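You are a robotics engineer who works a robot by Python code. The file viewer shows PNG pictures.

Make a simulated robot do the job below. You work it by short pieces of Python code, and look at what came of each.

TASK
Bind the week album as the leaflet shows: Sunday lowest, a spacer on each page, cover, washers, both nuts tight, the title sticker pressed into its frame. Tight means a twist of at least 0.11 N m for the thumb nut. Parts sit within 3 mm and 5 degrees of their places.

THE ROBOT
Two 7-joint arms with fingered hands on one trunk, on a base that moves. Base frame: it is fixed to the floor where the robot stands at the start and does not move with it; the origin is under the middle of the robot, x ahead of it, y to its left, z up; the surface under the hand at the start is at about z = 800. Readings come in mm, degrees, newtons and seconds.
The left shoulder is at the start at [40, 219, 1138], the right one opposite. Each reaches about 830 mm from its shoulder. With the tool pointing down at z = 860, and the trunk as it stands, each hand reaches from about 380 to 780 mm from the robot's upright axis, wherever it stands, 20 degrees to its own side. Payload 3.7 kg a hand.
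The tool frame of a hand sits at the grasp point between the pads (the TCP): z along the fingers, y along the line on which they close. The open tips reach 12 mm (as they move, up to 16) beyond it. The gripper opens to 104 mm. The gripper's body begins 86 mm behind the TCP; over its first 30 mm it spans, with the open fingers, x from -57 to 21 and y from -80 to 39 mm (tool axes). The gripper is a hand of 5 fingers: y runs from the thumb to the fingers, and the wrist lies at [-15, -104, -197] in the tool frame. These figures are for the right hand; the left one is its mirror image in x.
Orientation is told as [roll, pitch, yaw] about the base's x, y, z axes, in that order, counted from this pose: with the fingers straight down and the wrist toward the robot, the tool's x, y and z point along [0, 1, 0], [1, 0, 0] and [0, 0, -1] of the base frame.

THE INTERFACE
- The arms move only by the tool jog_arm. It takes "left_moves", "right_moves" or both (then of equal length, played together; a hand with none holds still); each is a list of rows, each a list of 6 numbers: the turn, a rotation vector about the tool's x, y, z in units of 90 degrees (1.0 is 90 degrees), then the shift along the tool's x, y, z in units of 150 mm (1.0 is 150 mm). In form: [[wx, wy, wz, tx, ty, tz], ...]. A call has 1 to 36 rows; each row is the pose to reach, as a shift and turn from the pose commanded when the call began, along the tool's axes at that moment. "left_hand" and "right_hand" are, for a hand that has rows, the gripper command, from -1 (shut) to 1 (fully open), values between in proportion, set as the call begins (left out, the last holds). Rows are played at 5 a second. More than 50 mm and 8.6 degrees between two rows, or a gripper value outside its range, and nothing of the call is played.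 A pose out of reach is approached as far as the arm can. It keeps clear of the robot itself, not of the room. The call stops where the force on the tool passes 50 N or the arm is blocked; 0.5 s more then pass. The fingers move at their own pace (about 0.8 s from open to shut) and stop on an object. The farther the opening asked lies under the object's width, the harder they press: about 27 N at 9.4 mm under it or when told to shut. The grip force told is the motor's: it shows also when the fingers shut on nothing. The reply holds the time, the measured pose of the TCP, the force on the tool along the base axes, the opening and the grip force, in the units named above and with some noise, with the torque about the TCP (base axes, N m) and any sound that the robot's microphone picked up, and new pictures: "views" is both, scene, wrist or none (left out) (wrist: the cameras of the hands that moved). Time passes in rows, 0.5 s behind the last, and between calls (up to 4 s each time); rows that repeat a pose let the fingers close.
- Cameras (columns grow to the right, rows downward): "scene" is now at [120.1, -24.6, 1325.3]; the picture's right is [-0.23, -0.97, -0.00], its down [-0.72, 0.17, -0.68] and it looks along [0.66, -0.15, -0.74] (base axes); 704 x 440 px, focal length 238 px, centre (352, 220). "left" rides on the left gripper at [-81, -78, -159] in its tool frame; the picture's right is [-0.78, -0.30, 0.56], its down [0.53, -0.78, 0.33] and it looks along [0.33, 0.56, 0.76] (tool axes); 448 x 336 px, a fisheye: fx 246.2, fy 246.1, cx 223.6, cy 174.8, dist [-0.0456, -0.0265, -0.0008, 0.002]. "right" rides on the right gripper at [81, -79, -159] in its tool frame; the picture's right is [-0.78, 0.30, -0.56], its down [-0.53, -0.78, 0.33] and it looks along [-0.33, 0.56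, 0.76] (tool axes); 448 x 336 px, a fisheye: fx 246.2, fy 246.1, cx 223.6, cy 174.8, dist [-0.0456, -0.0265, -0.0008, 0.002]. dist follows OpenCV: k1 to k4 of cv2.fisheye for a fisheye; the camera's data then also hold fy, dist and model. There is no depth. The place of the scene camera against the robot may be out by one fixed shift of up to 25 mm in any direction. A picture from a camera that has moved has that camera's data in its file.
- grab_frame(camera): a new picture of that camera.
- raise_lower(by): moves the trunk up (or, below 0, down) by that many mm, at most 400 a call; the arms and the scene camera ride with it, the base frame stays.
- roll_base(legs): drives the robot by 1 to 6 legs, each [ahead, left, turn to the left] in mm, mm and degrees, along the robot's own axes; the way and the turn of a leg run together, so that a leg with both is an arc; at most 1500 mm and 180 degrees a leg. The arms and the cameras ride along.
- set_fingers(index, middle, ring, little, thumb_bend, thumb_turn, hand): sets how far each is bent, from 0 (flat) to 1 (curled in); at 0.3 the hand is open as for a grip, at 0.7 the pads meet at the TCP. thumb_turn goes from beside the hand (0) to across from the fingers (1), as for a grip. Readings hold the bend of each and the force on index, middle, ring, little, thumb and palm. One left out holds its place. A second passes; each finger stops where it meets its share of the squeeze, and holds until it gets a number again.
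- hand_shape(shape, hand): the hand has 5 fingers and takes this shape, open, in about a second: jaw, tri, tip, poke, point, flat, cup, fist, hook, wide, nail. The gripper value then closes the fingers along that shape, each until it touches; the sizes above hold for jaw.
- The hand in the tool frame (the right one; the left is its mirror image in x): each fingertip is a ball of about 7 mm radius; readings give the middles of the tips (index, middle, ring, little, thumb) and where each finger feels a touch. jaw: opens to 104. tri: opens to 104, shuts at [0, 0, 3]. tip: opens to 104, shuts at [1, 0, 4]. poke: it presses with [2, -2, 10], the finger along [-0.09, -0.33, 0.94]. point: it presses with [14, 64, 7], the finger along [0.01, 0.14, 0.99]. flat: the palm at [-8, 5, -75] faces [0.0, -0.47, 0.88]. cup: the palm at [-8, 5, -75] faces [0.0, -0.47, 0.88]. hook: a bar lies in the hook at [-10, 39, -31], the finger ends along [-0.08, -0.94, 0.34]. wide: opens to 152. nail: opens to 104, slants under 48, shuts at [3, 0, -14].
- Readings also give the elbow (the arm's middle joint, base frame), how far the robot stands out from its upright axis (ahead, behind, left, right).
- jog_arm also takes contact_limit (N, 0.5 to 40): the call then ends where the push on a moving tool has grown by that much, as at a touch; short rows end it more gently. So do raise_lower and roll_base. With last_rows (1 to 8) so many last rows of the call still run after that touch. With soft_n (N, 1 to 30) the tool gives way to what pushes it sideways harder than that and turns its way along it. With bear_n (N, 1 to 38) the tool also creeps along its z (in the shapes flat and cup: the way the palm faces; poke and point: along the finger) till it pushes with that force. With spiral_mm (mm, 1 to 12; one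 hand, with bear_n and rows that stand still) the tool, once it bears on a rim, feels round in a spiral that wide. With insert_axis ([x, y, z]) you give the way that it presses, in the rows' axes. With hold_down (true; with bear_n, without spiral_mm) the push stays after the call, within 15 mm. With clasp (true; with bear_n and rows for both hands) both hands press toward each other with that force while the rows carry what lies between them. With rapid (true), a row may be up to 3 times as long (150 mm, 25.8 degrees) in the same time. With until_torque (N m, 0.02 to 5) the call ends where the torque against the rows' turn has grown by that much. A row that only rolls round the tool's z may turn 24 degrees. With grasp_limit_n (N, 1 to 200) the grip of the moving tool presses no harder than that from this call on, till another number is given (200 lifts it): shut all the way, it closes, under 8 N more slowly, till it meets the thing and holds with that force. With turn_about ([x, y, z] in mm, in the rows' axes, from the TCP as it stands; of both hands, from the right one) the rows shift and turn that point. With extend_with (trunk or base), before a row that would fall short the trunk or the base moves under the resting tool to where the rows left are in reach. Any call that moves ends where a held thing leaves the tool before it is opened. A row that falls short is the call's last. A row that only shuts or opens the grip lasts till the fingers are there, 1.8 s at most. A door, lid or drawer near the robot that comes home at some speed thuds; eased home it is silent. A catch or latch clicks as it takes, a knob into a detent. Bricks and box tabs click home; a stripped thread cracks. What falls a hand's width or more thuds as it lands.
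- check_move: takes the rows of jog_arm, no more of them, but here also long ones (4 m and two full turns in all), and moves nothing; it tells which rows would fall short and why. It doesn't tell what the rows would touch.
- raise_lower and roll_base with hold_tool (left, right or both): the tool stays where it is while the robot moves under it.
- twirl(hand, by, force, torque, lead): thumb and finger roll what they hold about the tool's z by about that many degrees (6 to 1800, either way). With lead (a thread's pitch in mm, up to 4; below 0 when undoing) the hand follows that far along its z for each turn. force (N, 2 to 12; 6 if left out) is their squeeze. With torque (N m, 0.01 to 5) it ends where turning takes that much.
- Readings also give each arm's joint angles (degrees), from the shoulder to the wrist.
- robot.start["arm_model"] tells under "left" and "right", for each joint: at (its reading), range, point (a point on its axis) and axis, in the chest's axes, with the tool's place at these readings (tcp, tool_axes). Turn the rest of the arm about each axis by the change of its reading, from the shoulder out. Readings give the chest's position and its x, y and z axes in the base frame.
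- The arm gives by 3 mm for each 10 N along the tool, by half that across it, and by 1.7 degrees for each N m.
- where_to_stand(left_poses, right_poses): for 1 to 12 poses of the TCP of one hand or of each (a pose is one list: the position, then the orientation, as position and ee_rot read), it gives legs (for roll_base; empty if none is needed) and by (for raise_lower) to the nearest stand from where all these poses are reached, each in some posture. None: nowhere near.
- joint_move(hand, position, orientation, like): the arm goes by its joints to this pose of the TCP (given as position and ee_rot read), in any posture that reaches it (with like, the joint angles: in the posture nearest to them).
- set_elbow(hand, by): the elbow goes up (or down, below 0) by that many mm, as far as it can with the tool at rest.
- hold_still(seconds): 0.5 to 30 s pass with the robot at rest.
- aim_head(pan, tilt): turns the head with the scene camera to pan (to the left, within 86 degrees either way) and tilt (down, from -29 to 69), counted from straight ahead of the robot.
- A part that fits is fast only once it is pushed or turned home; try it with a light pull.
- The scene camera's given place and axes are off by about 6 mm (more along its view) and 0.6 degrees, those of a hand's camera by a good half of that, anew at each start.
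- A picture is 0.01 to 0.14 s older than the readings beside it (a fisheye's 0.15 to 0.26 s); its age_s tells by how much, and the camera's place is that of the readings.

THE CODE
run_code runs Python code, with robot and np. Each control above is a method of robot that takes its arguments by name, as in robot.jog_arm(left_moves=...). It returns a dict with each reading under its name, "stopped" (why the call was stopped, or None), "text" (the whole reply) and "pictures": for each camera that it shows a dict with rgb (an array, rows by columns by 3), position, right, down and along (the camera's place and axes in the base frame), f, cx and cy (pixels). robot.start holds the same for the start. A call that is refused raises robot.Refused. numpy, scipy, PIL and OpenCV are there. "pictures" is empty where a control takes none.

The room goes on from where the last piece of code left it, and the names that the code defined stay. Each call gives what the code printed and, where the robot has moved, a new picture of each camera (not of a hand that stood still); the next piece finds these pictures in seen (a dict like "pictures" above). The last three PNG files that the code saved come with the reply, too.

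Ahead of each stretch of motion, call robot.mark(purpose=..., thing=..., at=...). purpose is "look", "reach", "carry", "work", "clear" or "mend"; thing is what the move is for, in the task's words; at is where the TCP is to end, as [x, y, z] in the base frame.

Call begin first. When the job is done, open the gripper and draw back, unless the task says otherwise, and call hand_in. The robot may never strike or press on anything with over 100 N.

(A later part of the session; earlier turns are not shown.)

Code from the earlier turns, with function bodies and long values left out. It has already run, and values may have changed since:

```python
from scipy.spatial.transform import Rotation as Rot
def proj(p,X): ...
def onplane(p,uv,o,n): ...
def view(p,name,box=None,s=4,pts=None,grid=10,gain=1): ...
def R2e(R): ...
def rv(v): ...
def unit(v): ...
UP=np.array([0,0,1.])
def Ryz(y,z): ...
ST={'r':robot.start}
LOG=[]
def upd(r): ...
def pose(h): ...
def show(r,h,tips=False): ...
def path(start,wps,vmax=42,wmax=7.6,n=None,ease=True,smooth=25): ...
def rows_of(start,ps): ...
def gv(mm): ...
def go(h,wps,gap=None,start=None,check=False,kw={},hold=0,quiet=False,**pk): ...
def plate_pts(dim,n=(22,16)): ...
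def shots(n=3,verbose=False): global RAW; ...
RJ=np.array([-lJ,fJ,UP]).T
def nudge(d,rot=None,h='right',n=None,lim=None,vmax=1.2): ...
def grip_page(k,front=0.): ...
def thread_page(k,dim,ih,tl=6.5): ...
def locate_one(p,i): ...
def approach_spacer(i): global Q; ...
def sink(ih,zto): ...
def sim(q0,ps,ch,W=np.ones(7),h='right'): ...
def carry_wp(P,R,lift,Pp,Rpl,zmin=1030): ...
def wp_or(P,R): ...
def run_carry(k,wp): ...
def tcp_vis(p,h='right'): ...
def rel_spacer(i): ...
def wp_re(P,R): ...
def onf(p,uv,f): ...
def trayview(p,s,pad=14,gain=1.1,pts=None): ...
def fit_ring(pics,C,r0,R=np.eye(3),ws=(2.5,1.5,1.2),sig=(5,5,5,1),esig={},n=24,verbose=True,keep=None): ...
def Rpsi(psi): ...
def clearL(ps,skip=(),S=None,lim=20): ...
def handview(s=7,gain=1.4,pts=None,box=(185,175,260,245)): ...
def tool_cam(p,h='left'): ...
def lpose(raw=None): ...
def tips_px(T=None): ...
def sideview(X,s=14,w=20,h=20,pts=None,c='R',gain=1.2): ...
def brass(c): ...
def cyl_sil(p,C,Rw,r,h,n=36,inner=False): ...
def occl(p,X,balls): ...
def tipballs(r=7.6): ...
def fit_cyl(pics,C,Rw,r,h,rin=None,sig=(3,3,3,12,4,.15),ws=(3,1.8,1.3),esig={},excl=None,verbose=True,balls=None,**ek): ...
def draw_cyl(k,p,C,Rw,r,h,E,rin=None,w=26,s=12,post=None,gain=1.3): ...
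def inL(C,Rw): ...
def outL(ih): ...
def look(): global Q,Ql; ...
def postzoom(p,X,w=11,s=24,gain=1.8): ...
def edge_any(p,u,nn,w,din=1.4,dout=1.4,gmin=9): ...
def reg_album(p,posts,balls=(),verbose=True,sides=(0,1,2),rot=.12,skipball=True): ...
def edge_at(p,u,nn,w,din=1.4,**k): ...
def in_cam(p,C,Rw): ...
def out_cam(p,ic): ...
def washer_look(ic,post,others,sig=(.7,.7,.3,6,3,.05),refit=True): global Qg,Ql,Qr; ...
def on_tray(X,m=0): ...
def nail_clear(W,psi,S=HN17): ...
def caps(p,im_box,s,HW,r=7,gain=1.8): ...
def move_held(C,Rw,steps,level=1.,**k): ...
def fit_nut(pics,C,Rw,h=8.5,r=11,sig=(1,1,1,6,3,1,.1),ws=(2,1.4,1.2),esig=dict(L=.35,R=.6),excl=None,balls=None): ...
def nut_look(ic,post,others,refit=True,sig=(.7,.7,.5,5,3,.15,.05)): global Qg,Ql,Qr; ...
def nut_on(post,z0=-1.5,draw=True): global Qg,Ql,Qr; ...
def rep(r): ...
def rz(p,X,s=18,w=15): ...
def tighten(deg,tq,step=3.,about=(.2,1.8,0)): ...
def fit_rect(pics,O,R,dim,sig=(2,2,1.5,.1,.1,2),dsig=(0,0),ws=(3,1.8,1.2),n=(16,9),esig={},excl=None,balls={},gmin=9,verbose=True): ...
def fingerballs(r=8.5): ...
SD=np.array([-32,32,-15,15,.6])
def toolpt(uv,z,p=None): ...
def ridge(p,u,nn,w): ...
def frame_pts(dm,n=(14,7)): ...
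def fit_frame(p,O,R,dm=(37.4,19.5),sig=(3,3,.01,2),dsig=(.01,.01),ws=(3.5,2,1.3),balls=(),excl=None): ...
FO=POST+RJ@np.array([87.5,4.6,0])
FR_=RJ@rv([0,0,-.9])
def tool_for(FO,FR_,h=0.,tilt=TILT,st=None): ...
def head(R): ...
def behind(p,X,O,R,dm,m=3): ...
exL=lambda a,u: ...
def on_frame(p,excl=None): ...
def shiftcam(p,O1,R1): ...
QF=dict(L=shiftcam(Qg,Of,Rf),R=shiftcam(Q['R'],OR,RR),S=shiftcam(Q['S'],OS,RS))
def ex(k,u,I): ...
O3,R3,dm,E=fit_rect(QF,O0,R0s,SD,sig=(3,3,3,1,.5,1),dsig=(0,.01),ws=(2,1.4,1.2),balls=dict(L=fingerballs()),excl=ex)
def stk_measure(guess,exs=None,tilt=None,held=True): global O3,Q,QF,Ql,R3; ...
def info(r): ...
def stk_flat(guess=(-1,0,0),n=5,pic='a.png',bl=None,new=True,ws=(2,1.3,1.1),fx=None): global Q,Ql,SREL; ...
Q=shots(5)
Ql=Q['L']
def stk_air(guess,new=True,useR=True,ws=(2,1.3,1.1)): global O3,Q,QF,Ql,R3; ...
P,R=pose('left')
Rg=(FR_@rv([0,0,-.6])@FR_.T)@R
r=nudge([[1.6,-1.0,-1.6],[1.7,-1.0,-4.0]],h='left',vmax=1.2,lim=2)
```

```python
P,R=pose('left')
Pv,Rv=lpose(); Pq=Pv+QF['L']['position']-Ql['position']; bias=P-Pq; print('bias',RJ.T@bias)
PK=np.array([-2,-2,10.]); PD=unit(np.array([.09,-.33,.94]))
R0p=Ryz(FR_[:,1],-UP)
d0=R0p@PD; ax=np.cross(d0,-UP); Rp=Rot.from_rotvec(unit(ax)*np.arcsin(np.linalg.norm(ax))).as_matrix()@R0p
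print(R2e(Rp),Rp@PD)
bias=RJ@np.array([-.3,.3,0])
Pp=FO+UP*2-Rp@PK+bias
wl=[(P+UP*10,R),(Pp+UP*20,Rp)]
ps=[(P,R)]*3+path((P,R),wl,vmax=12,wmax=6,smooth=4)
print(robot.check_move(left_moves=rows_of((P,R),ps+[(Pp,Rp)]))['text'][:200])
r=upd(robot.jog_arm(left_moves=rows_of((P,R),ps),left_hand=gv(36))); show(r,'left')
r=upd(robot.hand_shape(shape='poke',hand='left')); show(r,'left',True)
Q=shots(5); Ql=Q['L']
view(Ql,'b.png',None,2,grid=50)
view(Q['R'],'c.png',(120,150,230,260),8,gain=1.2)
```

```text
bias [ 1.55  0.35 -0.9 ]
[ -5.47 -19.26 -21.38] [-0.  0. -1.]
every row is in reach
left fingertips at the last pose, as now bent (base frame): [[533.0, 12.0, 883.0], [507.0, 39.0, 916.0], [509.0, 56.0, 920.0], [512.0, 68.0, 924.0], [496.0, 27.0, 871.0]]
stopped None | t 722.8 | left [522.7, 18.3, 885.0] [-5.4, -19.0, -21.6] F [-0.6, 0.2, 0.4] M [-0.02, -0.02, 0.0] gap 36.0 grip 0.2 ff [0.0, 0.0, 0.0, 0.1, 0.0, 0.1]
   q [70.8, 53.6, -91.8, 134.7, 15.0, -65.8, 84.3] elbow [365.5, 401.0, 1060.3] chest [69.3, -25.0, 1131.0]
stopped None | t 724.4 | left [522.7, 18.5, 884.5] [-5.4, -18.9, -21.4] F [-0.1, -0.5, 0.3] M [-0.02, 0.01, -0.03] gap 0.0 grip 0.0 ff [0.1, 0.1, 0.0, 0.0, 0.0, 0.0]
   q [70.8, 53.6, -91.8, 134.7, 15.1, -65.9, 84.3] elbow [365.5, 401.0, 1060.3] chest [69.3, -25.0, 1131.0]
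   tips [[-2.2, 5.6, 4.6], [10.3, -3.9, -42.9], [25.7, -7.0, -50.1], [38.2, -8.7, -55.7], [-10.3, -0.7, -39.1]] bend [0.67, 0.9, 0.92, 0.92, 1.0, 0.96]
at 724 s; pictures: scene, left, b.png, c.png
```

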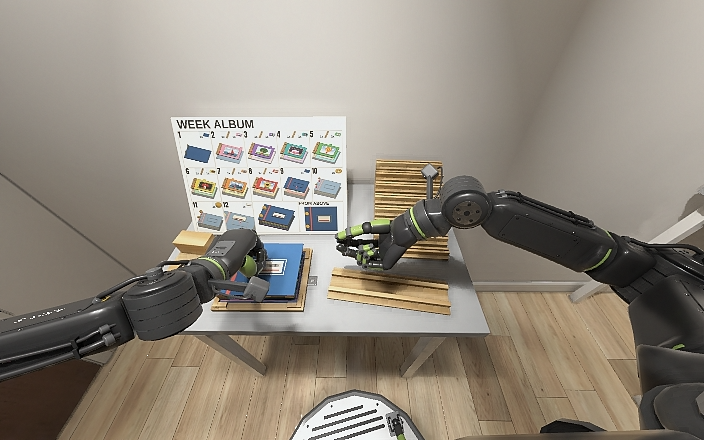

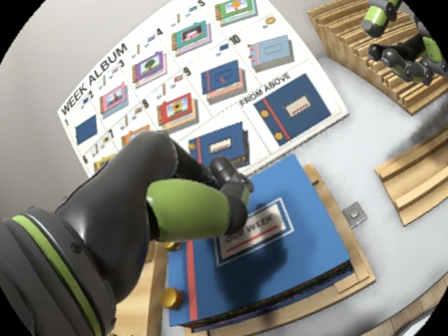

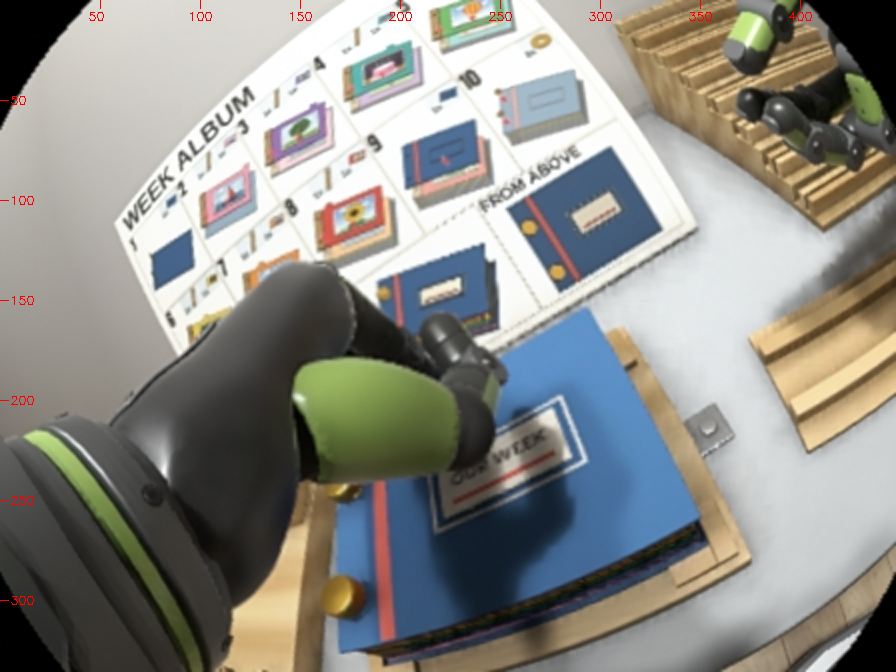

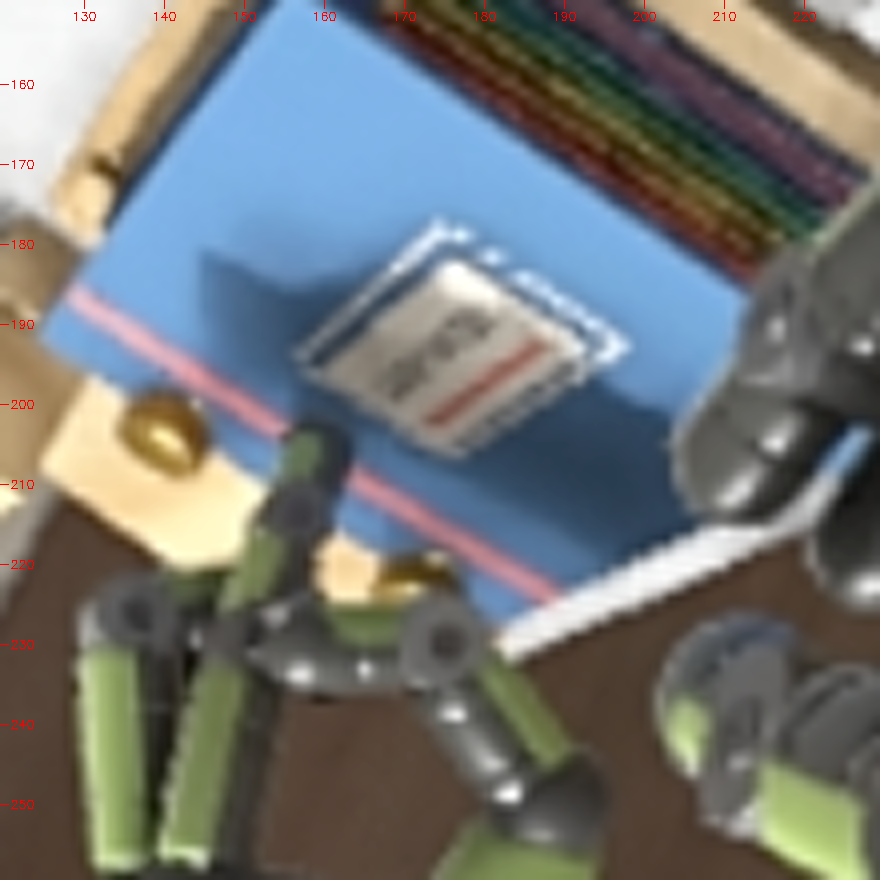

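```python
qb=stk_flat((0.3,-.4,0),new=False,bl=fingerballs(10)+[(lpose()[0]+lpose()[1]@np.array([-25,-15,-55.]),22),(lpose()[0]+lpose()[1]@np.array([-20,-30,-70.]),25)])
P,R=pose('left')
tipc=np.array(ST['r']['left_fingertips'][0]); PK=tipc+8.3*PD
Pp=FO+UP*2-Rp@PK+bias
print(RJ.T@(Pp-P))
robot.mark(purpose='work',thing='title sticker',at=[float(x) for x in Pp])
r=go('left',[(Pp+UP*3,Rp)],vmax=10,kw=dict(contact_limit=4))
r=upd(robot.jog_arm(left_moves=[[0]*6]*14,bear_n=25)); show(r,'left',True); info(r)
print(set(r.keys())-set(LOG[-3].keys()))
Q=shots(3); Ql=Q['L']
view(Q['R'],'b.png',(120,140,230,250),8,gain=1.2)
view(Q['S'],'c.png',(200,232,320,312),8)
```

```text
frame [88.25  4.63 -6.78] rot -0.45 [37.3 19.3] 24 0.08
{'L': (25, 0.21)} [-32.    32.   -14.72  14.72   1.4 ]
sticker (array([ 0.47, -0.05,  1.6 ]), np.float64(0.22645348533750964))
tcp in frame [-5.36 -1.45 32.22] tool heading 90.92
[  1.28  -6.93 -18.7 ]
stopped None | t 725.6 | left [516.1, 19.0, 868.5] [-5.4, -19.3, -21.4] F [-0.4, 0.4, 0.0] M [-0.03, -0.01, -0.01] gap 0.0 grip 0.0 ff [0.1, 0.0, 0.1, 0.1, 0.0, 0.1]
   q [67.6, 53.7, -92.7, 134.8, 10.3, -65.6, 85.7] elbow [357.4, 402.9, 1052.9] chest [69.3, -25.0, 1131.0]
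stopped None | t 728.6 | left [513.6, 18.8, 861.9] [-5.6, -20.7, -21.5] F [-3.3, 3.6, 23.8] M [-0.08, -0.1, -0.01] gap 0.0 grip 0.0 ff [23.6, 0.1, 0.0, 0.1, 0.0, 0.0]
   q [65.2, 53.8, -92.7, 134.1, 6.5, -64.4, 86.5] elbow [357.1, 399.6, 1043.9] chest [66.2, -25.0, 1132.2]
   tips [[-1.8, 1.4, 3.0], [9.2, -3.3, -46.9], [24.8, -7.1, -55.0], [37.5, -8.2, -60.8], [-6.1, -2.4, -40.5]] bend [0.71, 0.93, 0.95, 0.96, 1.0, 1.0]
['left_mean force: [-2.37, 3.23, 20.61]', 'left_touch: [[-1.5, 3.7, 10.6], -, -, -, -]']
{'right_mean force', 'left_touch', 'pictures', "left joints allow a turn about the tool's z of", 'left_mean force'}
at 729 s; pictures: scene, left, a.png, b.png, c.png
```

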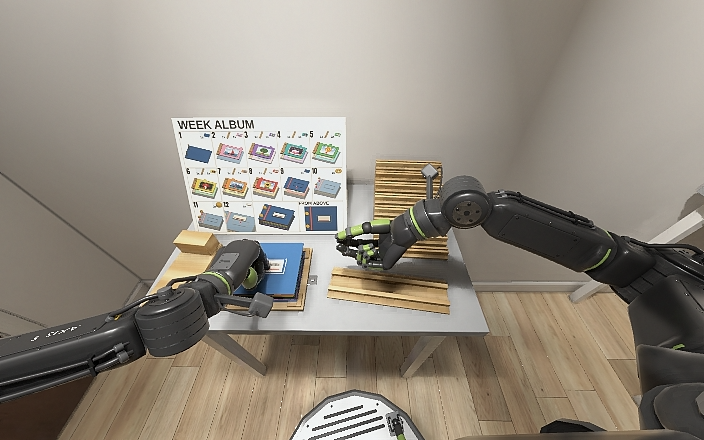

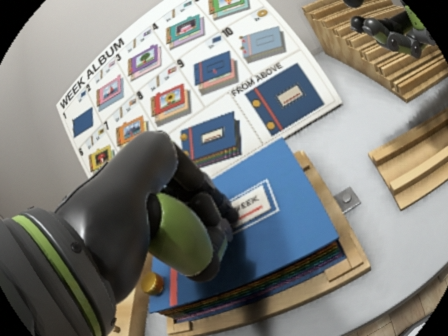

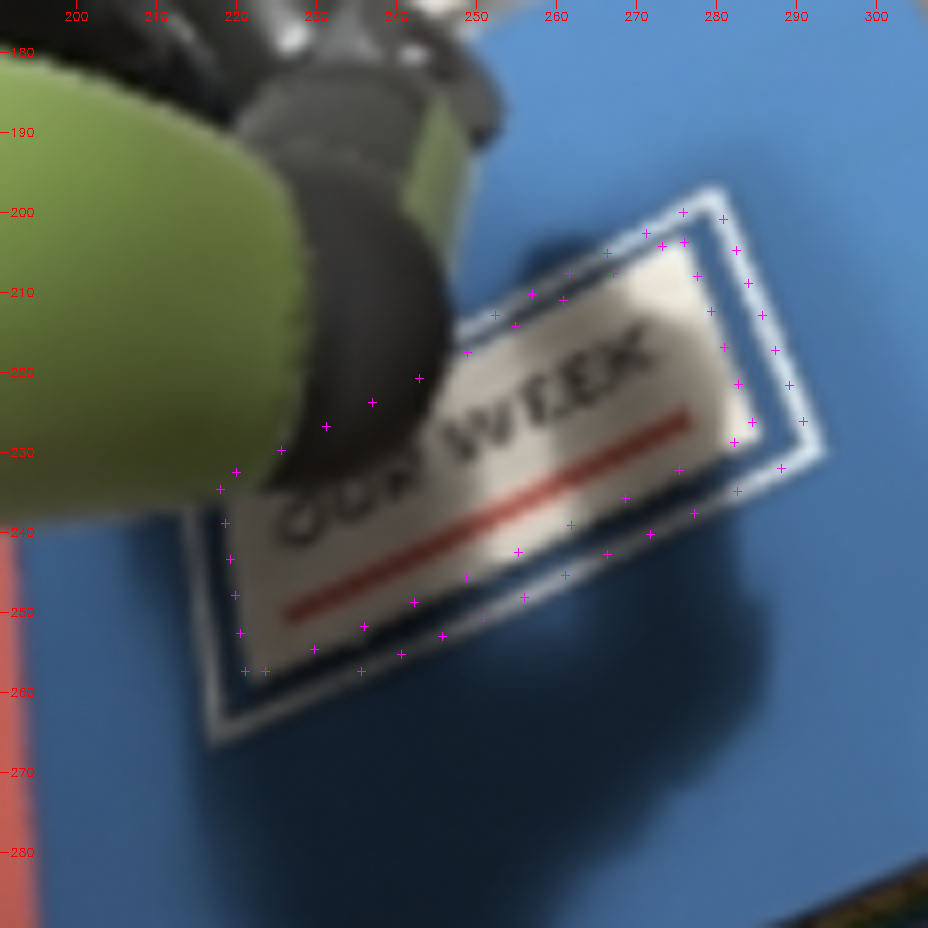

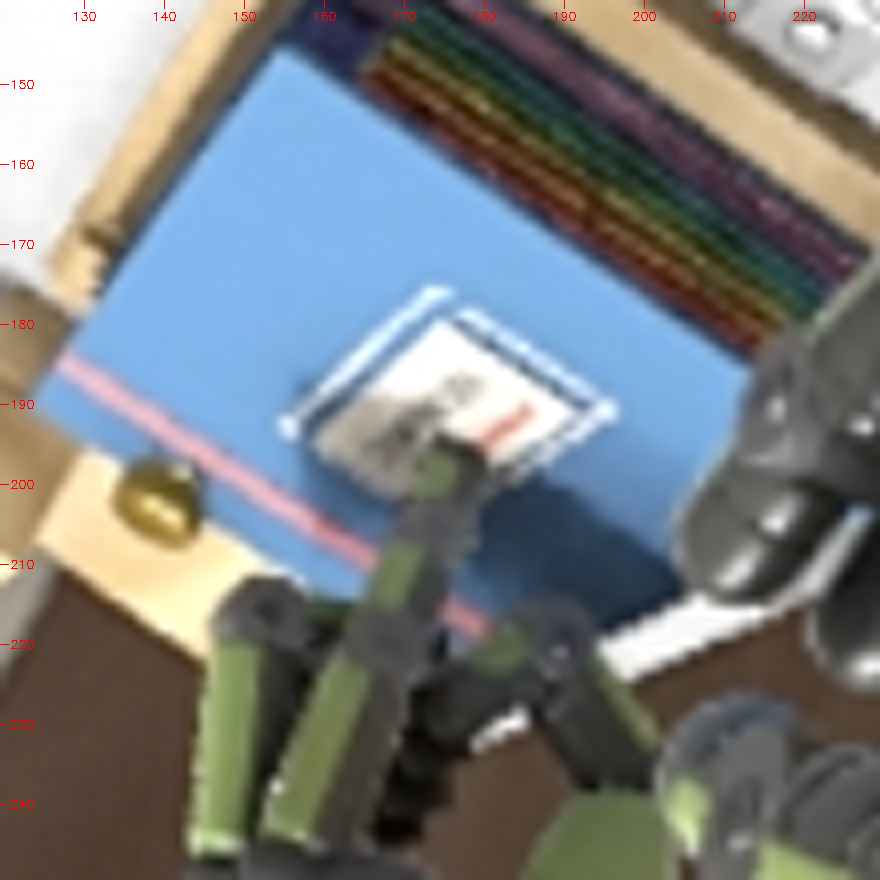

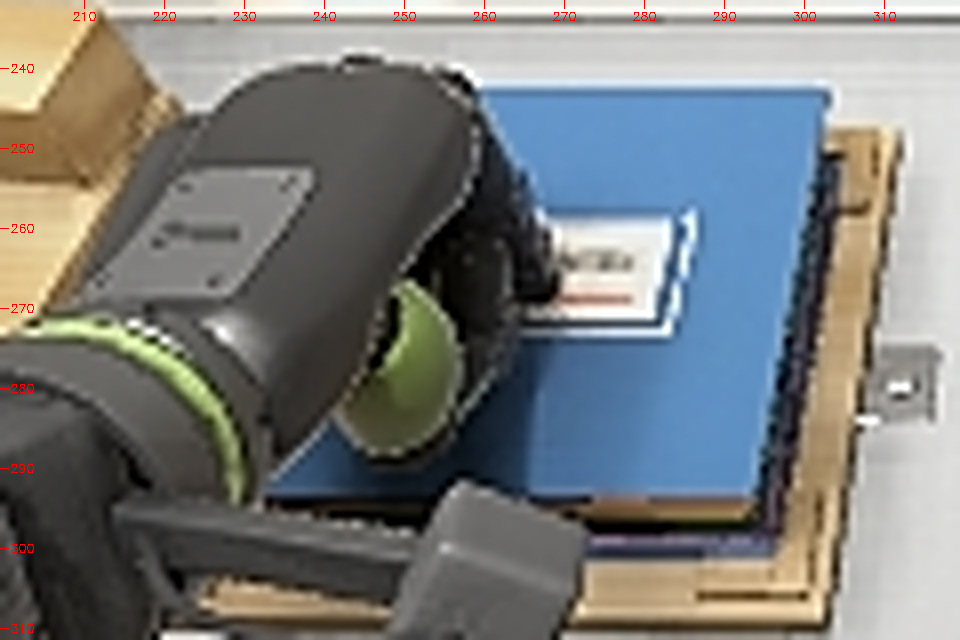

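```python
def pokeballs():
    Pv,Rv=lpose(); T=np.array(ST['r']['left_fingertips'])
    return fingerballs(10)+[(Pv+Rv@np.array([-20,-15,-55.]),20),(Pv+Rv@np.array([-15,-30,-70.]),25)]
qb=stk_flat((0.4,-.1,0.2),bl=pokeballs())
def poke_at(x,y=1.5,N=22,rows=9,up=9):
    P,R=pose('left'); Pt=FO+FR_@np.array([x,y,2.])-Rp@PK+bias
    robot.mark(purpose='work',thing='title sticker',at=[float(v) for v in Pt])
    go('left',[(P+UP*up,R),(Pt+UP*7,Rp),(Pt+UP*2,Rp)],vmax=12,smooth=3,ease=False,quiet=True)
    r=upd(robot.jog_arm(left_moves=[[0]*6]*rows,bear_n=N)); show(r,'left'); info(r)
    P,R=pose('left'); print('touch in frame',FR_.T@(P+R@np.array(r['left_touch'][0])-bias-FO))
    return r
r=poke_at(22,up=13)
```

```text
frame [88.24  4.73 -6.78] rot -0.51 [37.3  19.23] 18 0.16
{'L': (15, 0.08)} [-32.    32.   -14.85  14.85   1.4 ]
sticker (array([0.27, 0.48, 1.6 ]), np.float64(0.5665903321044793))
tcp in frame [ -3.73 -10.07  10.34] tool heading 90.8
stopped None | t 732.2 | left [512.2, -0.5, 861.9] [-5.4, -19.5, -21.0] F [2.7, 4.5, 21.9] M [-0.06, -0.17, 0.07] gap 0.0 grip 0.0 ff [21.5, 0.0, 0.0, 0.0, 0.0, 0.0]
   q [65.3, 49.1, -91.6, 133.0, 8.8, -68.8, 86.0] elbow [368.3, 380.8, 1037.8] chest [67.5, -24.1, 1131.2]
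['left_mean force: [1.26, 5.3, 21.1]', 'left_touch: [[-0.3, 5.1, 9.9], -, -, -, -]']
touch in frame [18.71  5.75  1.12]
at 732 s; pictures: scene, left, a.png
```

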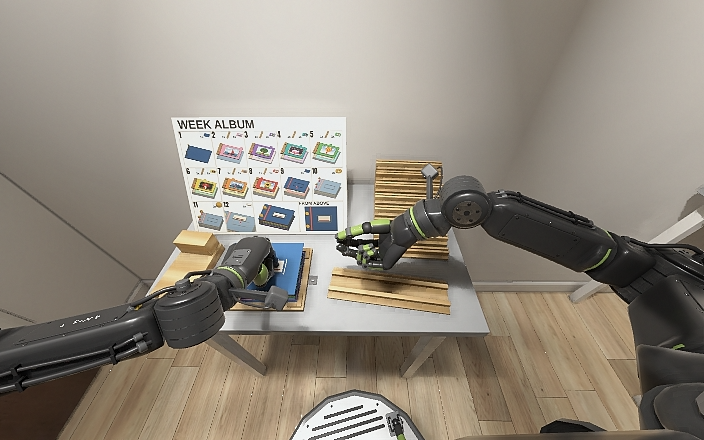

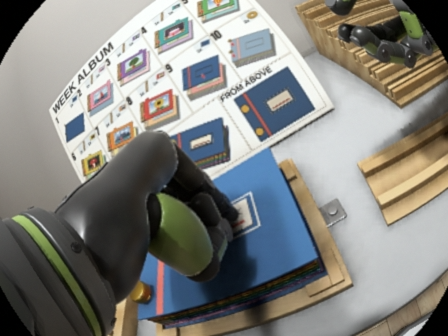

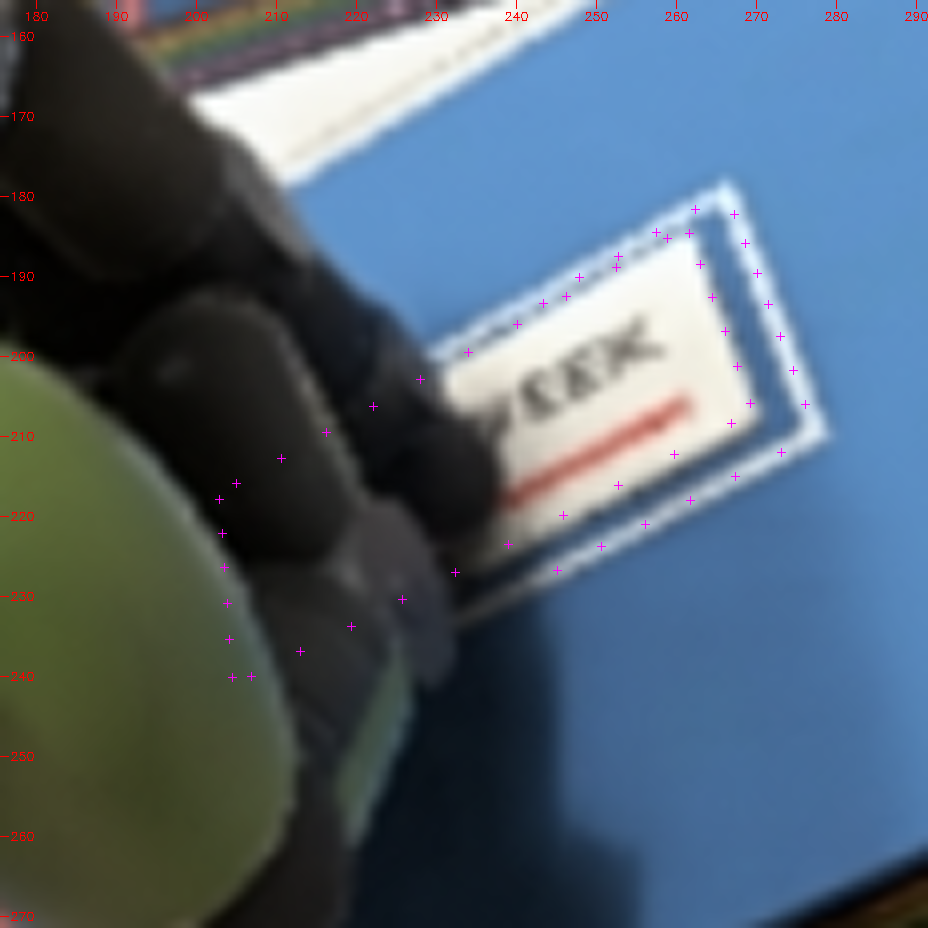

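```python
r=poke_at(-19,y=-1,up=13)
qb=stk_flat((0.4,.2,0.4),bl=pokeballs())
view(Q['R'],'b.png',(120,140,230,250),8,gain=1.2)
```

```text
stopped None | t 735.7 | left [517.4, 36.6, 862.4] [-5.8, -18.7, -22.0] F [-7.4, 3.1, 22.4] M [-0.06, -0.02, -0.04] gap 0.0 grip 0.0 ff [21.8, 0.0, 0.1, 0.0, 0.0, 0.0]
   q [65.0, 57.5, -90.5, 133.6, 11.3, -60.2, 83.0] elbow [343.7, 417.6, 1051.7] chest [66.3, -25.5, 1132.3]
['left_mean force: [-4.96, 1.6, 20.85]', 'left_touch: [[-1.3, 1.8, 9.8], -, -, -, -]']
touch in frame [-16.38  -6.83   0.64]
frame [88.31  4.74 -6.78] rot -0.41 [37.3  19.25] 11 0.07
{'L': (12, 0.09)} [-32.    32.   -14.85  14.85   1.4 ]
sticker (array([0.53, 0.54, 1.6 ]), np.float64(-0.06943708635096862))
tcp in frame [-20.39 -13.36  10.38] tool heading 90.31
at 736 s; pictures: scene, left, a.png, b.png
```

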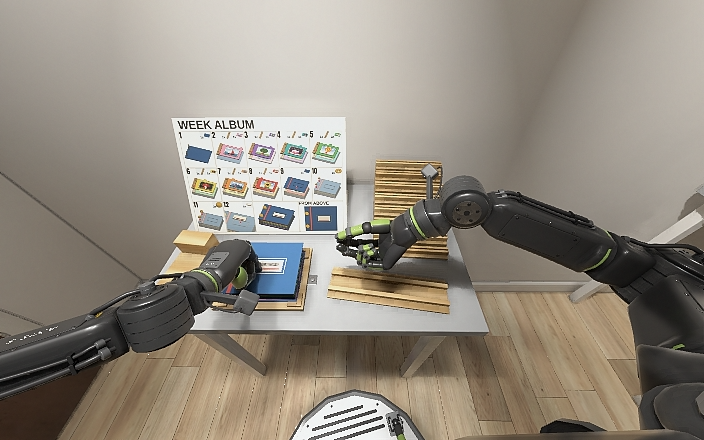

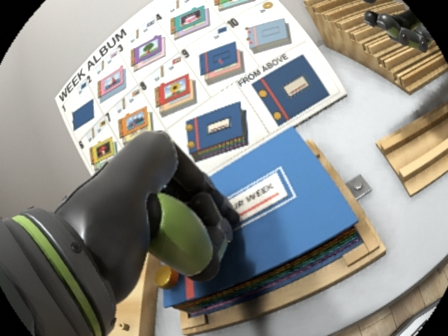

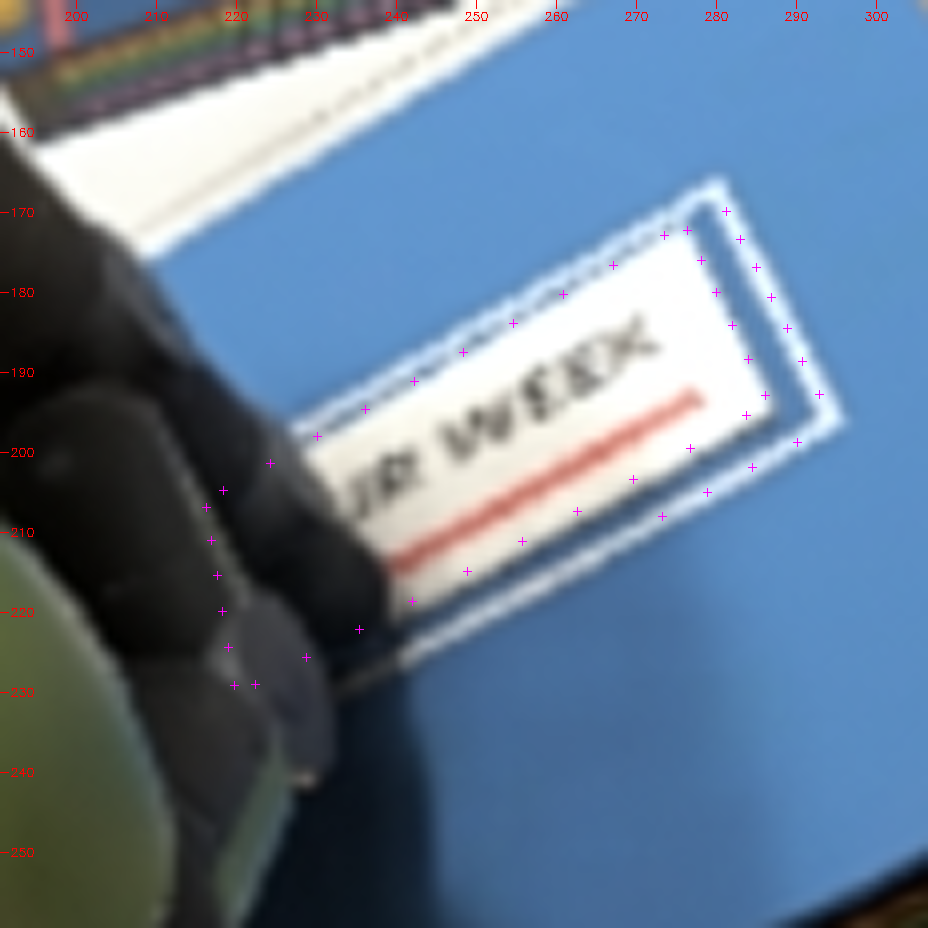

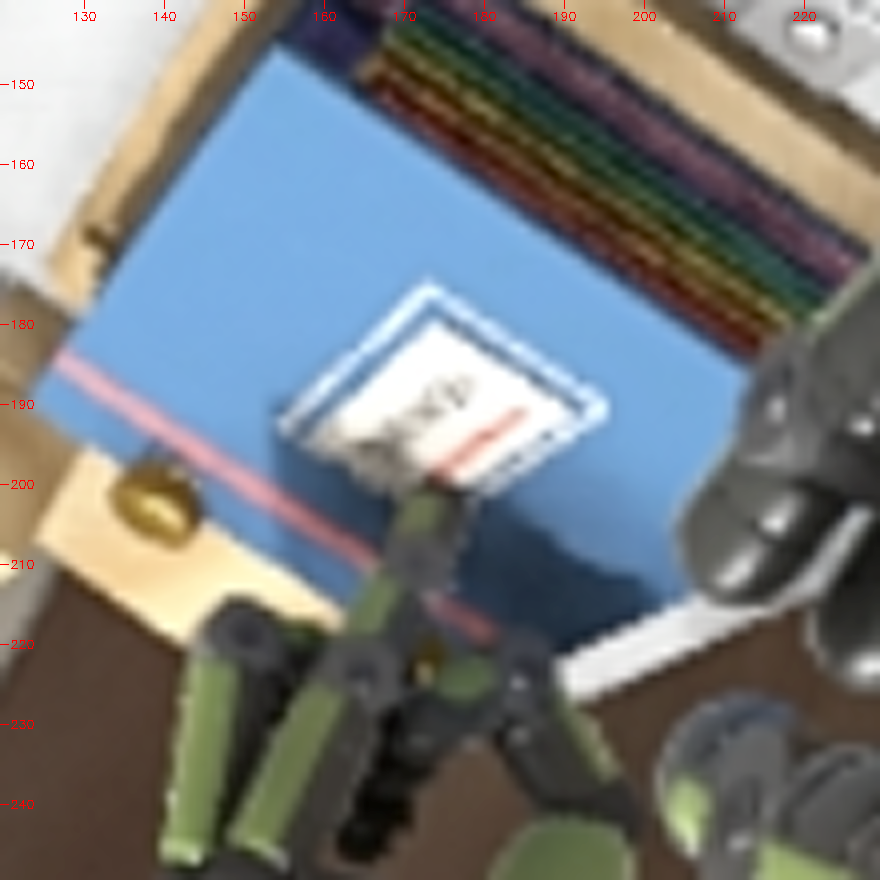

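```python
P,R=pose('left')
Rn=Ryz(FR_[:,1],-UP)@rv([-1.0,0,0])
bias=RJ@np.array([.8,.2,0])
Pn=FO+FR_@np.array([0.4,0.3-2.0,0])-Rn@np.array([-1.,-2.,-7.2])+bias
robot.mark(purpose='work',thing='title sticker',at=[float(x) for x in Pn])
r=go('left',[(P+UP*16,R),(Pn+UP*40,Rn)],smooth=6,vmax=16)
r=upd(robot.hand_shape(shape='nail',hand='left'))
r=go('left',[(Pn+UP*21,Rn)],gap=37,n=6); print(r['left_fingertips'])
r=go('left',[(Pn+UP*4,Rn)],n=4,kw=dict(contact_limit=2)); print(r['left_fingertips'])
qb=stk_flat((0.4,.3,0.2))
```

```text
stopped None | t 737.4 | left [524.2, 15.0, 872.4] [0.2, 0.1, -21.9] F [0.0, 0.4, -0.4] M [0.02, 0.0, -0.02] gap 0.0 grip 0.0 ff [0.1, 0.0, 0.0, 0.0, 0.0, 0.0]
   q [77.3, 44.3, -88.4, 124.0, 43.8, -75.2, 70.8] elbow [398.7, 357.4, 1079.7] chest [69.4, -25.1, 1131.2]
stopped None | t 740.0 | left [519.5, 14.8, 868.7] [0.3, -0.9, -22.4] F [0.8, 0.1, -0.5] M [0.0, 0.02, 0.0] gap 36.7 grip 0.0 ff [0.0, 0.0, 0.0, 0.0, 0.0, 0.0]
   q [76.4, 45.0, -88.8, 125.3, 41.5, -74.7, 71.5] elbow [397.9, 362.7, 1075.8] chest [69.4, -25.1, 1131.2]
[[-1.5, 25.5, -14.0], [9.2, -3.8, -48.0], [24.6, -6.9, -56.4], [36.1, -8.0, -61.2], [-2.0, -26.2, -15.2]]
stopped None | t 741.4 | left [522.1, 13.4, 849.3] [-0.3, -1.1, -22.2] F [-0.1, -0.2, -0.4] M [0.0, 0.02, -0.01] gap 36.3 grip 0.1 ff [0.1, 0.1, 0.1, 0.0, 0.1, 0.0]
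   q [75.4, 44.9, -91.1, 124.1, 38.7, -72.1, 72.8] elbow [396.3, 363.4, 1069.0] chest [68.5, -25.7, 1129.7]
[[-1.5, 25.5, -14.0], [9.1, -4.5, -46.9], [24.7, -7.0, -54.6], [36.1, -8.0, -61.2], [-2.0, -26.2, -15.2]]
frame [88.38  4.91 -6.78] rot -0.48 [37.3  19.32] 18 0.06
{'L': (27, 0.06)} [-32.    32.   -14.84  14.84   1.4 ]
sticker (array([ 0.19, -0.38,  1.6 ]), np.float64(0.40893821696630633))
tcp in frame [-1.06 -0.34 -1.93] tool heading 89.97
at 741 s; pictures: scene, left, a.png
```

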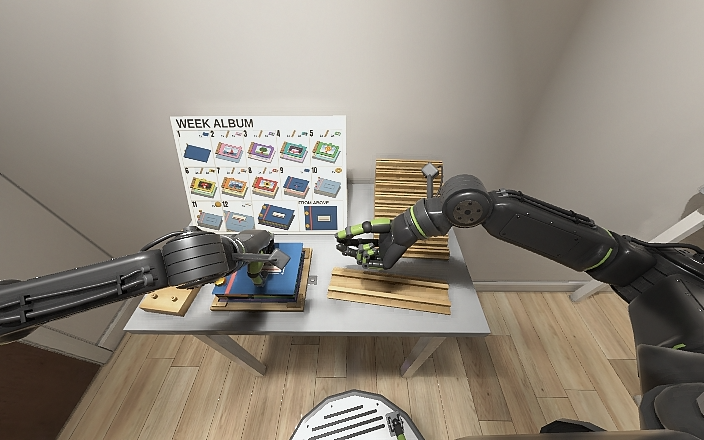

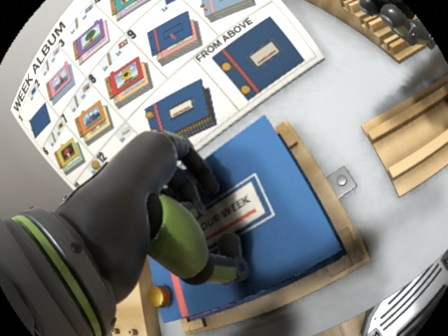

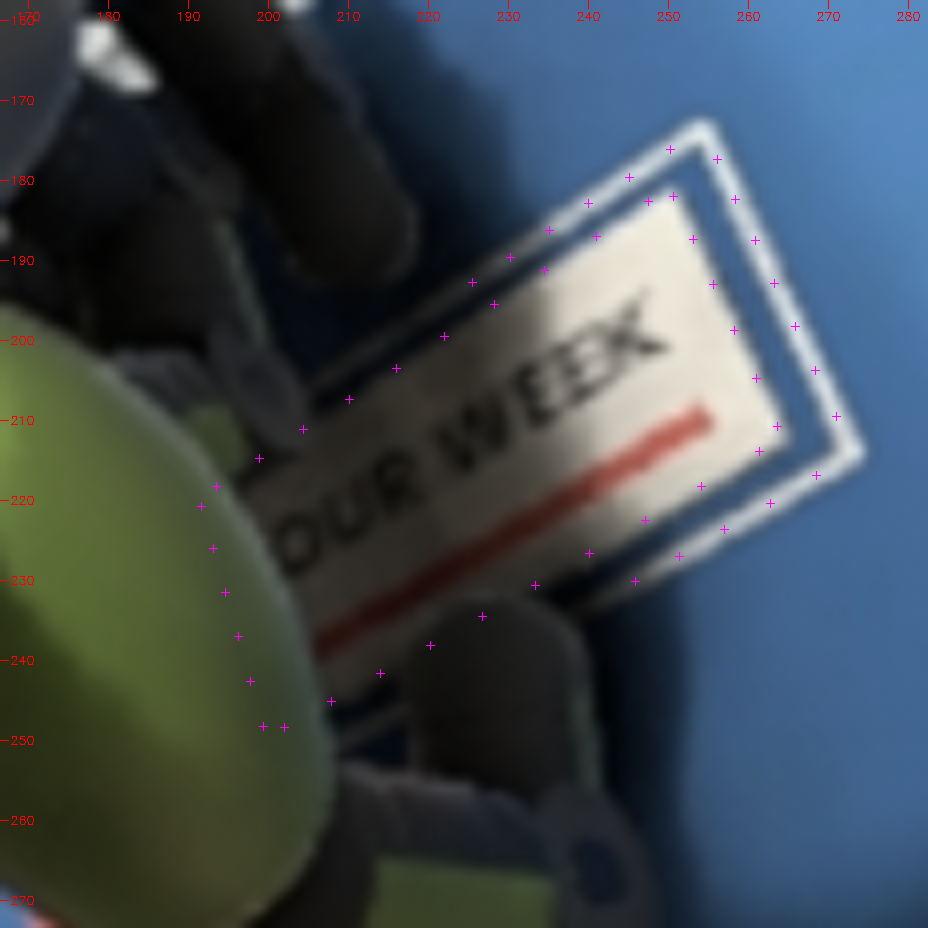

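```python
r=nudge([[0,-2.2,-2.0],[0,-3.6,-4.2]],h='left',vmax=1.6,lim=1.5); info(r)
qb=stk_flat((0.2,-.3,0.4))
```

```text
stopped None | t 742.5 | left [519.2, 16.9, 845.9] [-0.2, -1.1, -22.3] F [0.1, 0.2, 0.3] M [-0.01, 0.03, 0.0] gap 36.3 grip 0.0 ff [0.1, 0.0, 0.0, 0.1, 0.1, 0.0]
   q [74.7, 45.3, -91.4, 124.7, 37.8, -72.0, 73.1] elbow [393.7, 363.1, 1069.3] chest [68.6, -25.8, 1129.7]
[]
frame [88.38  4.85 -6.78] rot -0.41 [37.3  19.28] 18 0.04
{'L': (27, 0.06)} [-32.    32.   -14.81  14.81   1.4 ]
sticker (array([ 0.14, -0.29,  1.6 ]), np.float64(0.49882421187088655))
tcp in frame [-1.51 -3.42 -5.85] tool heading 90.0
at 742 s; pictures: scene, left, a.png
```

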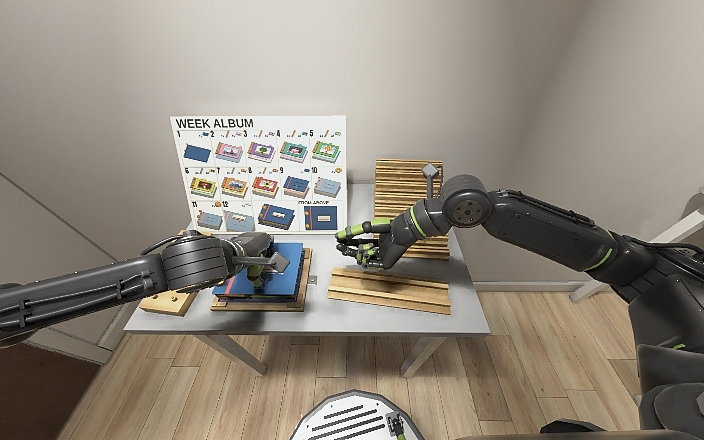

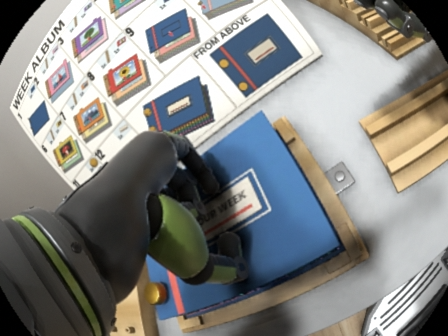

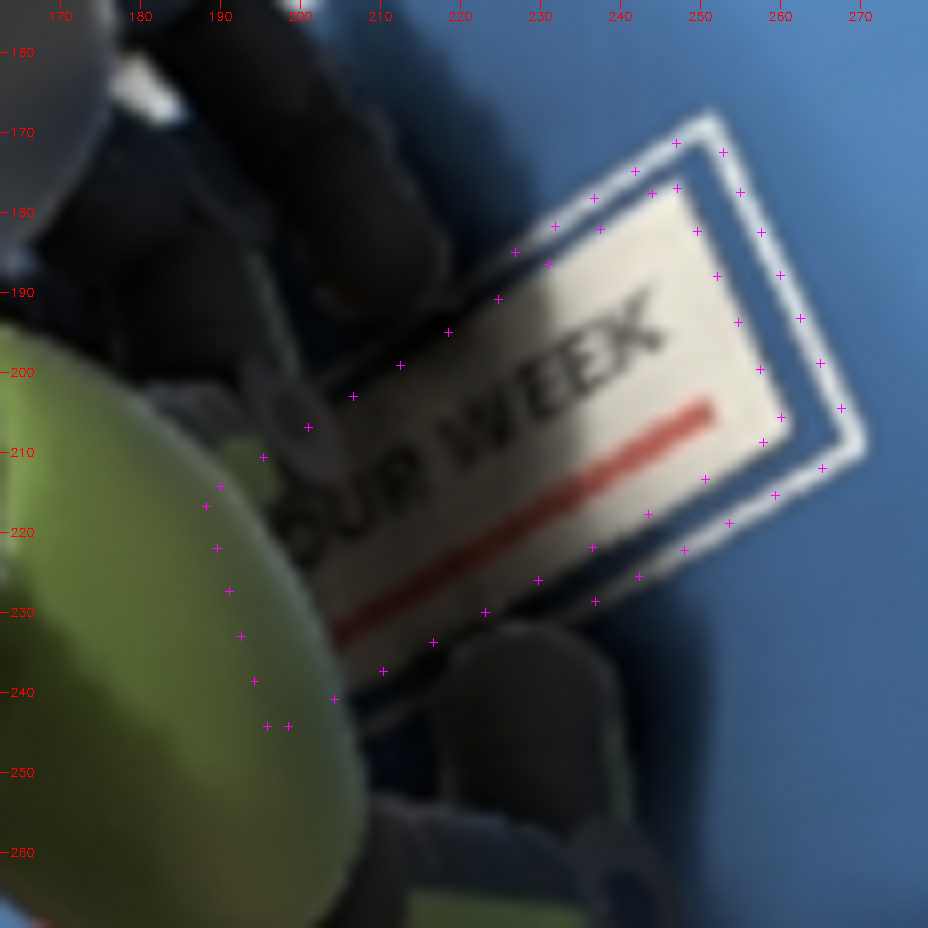

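```python
r=nudge([[0,-1,-.9],[0,-3.0,-1.0]],h='left',vmax=1.1,lim=1.5); info(r); print(r['left_fingertips'][0])
qb=stk_flat((0.2,-.3,0.4))
```

```text
stopped stopped in row 3 (left hand): the force on the tool changed by as much as was asked; the commanded pose now lies on the row's line, as far along as the tool got | t 743.5 | left [519.4, 16.5, 845.8] [-0.3, -1.1, -22.2] F [1.6, -0.2, 1.3] M [0.01, 0.04, -0.01] gap 36.3 grip 0.0 ff [0.1, 0.0, 0.0, 0.0, 1.1, 0.0]
   q [74.7, 45.2, -91.3, 124.6, 37.8, -72.0, 73.1] elbow [393.7, 363.1, 1069.3] chest [68.5, -25.8, 1129.7]
['left_touch: [-, -, -, -, [0.0, -27.8, -6.8]]']
[-1.5, 25.5, -14.0]
frame [88.4   4.83 -6.78] rot -0.24 [37.3  19.28] 17 0.06
{'L': (27, 0.07)} [-32.    32.   -14.78  14.78   1.4 ]
sticker (array([ 0.18, -0.23,  1.6 ]), np.float64(0.24845188047711517))
tcp in frame [-1.96 -4.34 -6.95] tool heading 90.01
at 744 s; pictures: scene, a.png
```

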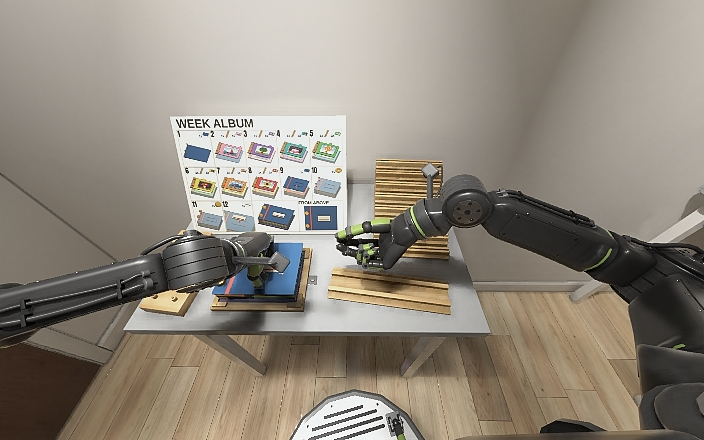

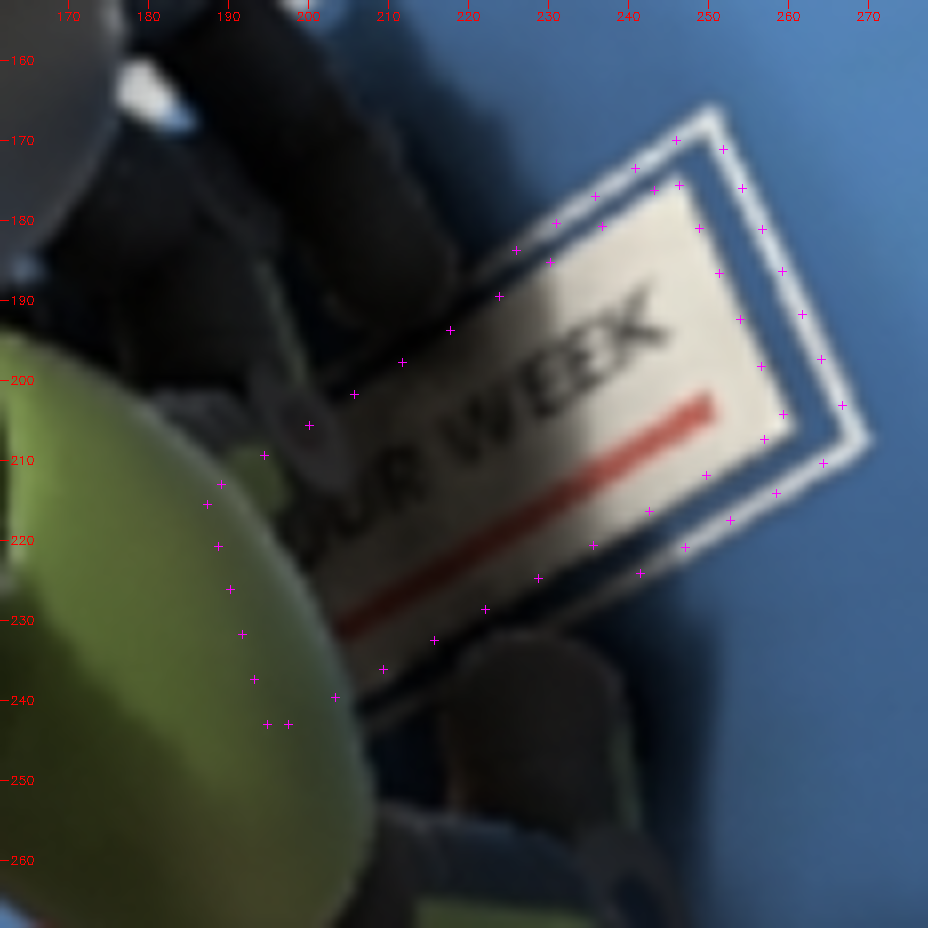

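```python
r=nudge([[0,-2.0,0.1]],h='left',vmax=1.0); info(r); print(r['left_fingertips'][0])
qb=stk_flat((0.2,-.4,0.3))
```

```text
stopped None | t 744.4 | left [517.9, 14.6, 845.3] [-0.3, -1.1, -22.3] F [0.4, -0.2, 2.9] M [0.02, 0.03, 0.03] gap 37.2 grip 0.1 ff [0.4, 0.1, 0.1, 0.0, 1.4, 0.0]
   q [74.6, 45.3, -91.3, 124.9, 37.7, -72.2, 73.3] elbow [395.4, 363.1, 1065.3] chest [68.5, -25.8, 1129.7]
['left_touch: [[-5.6, 22.1, -7.4], -, -, -, [0.4, -27.4, -8.1]]']
[-1.5, 25.5, -14.0]
frame [88.42  4.89 -6.78] rot -0.65 [37.3  19.29] 18 0.08
{'L': (27, 0.06)} [-32.   32.  -14.8  14.8   1.4]
sticker (array([ 0.16, -0.25,  1.6 ]), np.float64(0.3071437387411387))
tcp in frame [-1.26 -3.85 -6.97] tool heading 89.85
at 744 s; pictures: scene, a.png
```

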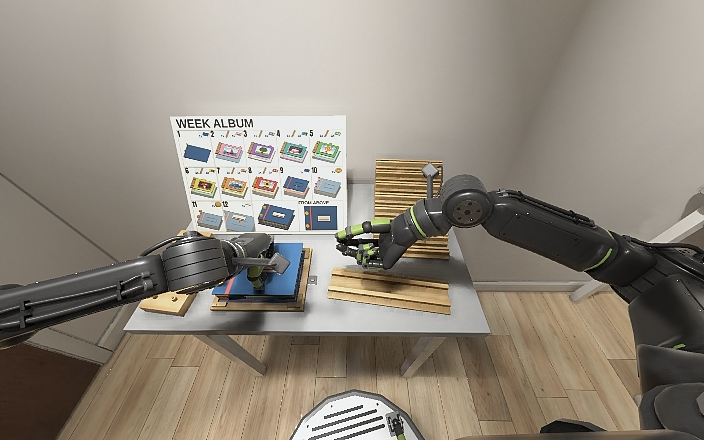

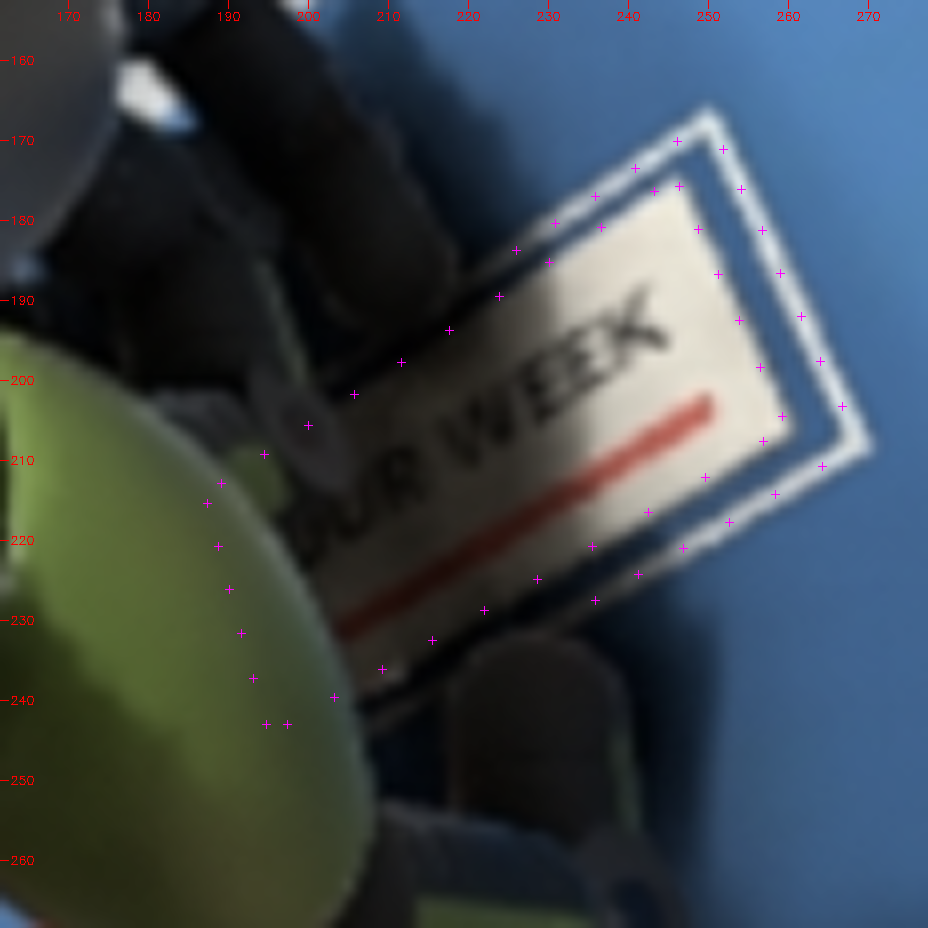

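```python
r=nudge([[0,-2.5,0.5]],h='left',vmax=1.0); info(r); print(r['left_fingertips'][0])
qb=stk_flat((0.2,-.4,0.3))
```

```text
stopped None | t 745.3 | left [516.2, 18.1, 845.4] [-0.3, -1.1, -22.3] F [1.6, 0.7, 2.2] M [0.01, 0.02, 0.01] gap 37.5 grip 0.1 ff [0.6, 0.1, 0.0, 0.0, 1.5, 0.0]
   q [74.4, 45.6, -91.3, 125.5, 37.5, -72.4, 73.4] elbow [394.6, 366.0, 1066.1] chest [68.6, -25.8, 1129.7]
['left_touch: [[1.9, 20.9, -7.6], -, -, -, [0.9, -27.1, -6.9]]']
[-1.6, 26.1, -14.3]
frame [88.42  4.8  -6.78] rot -0.45 [37.3  19.29] 18 0.07
{'L': (28, 0.08)} [-32.    32.   -14.77  14.77   1.4 ]
sticker (array([ 0.14, -0.3 ,  1.6 ]), np.float64(0.43743698912907025))
tcp in frame [-1.64 -6.76 -6.62] tool heading 89.91
at 745 s; pictures: scene, a.png
```

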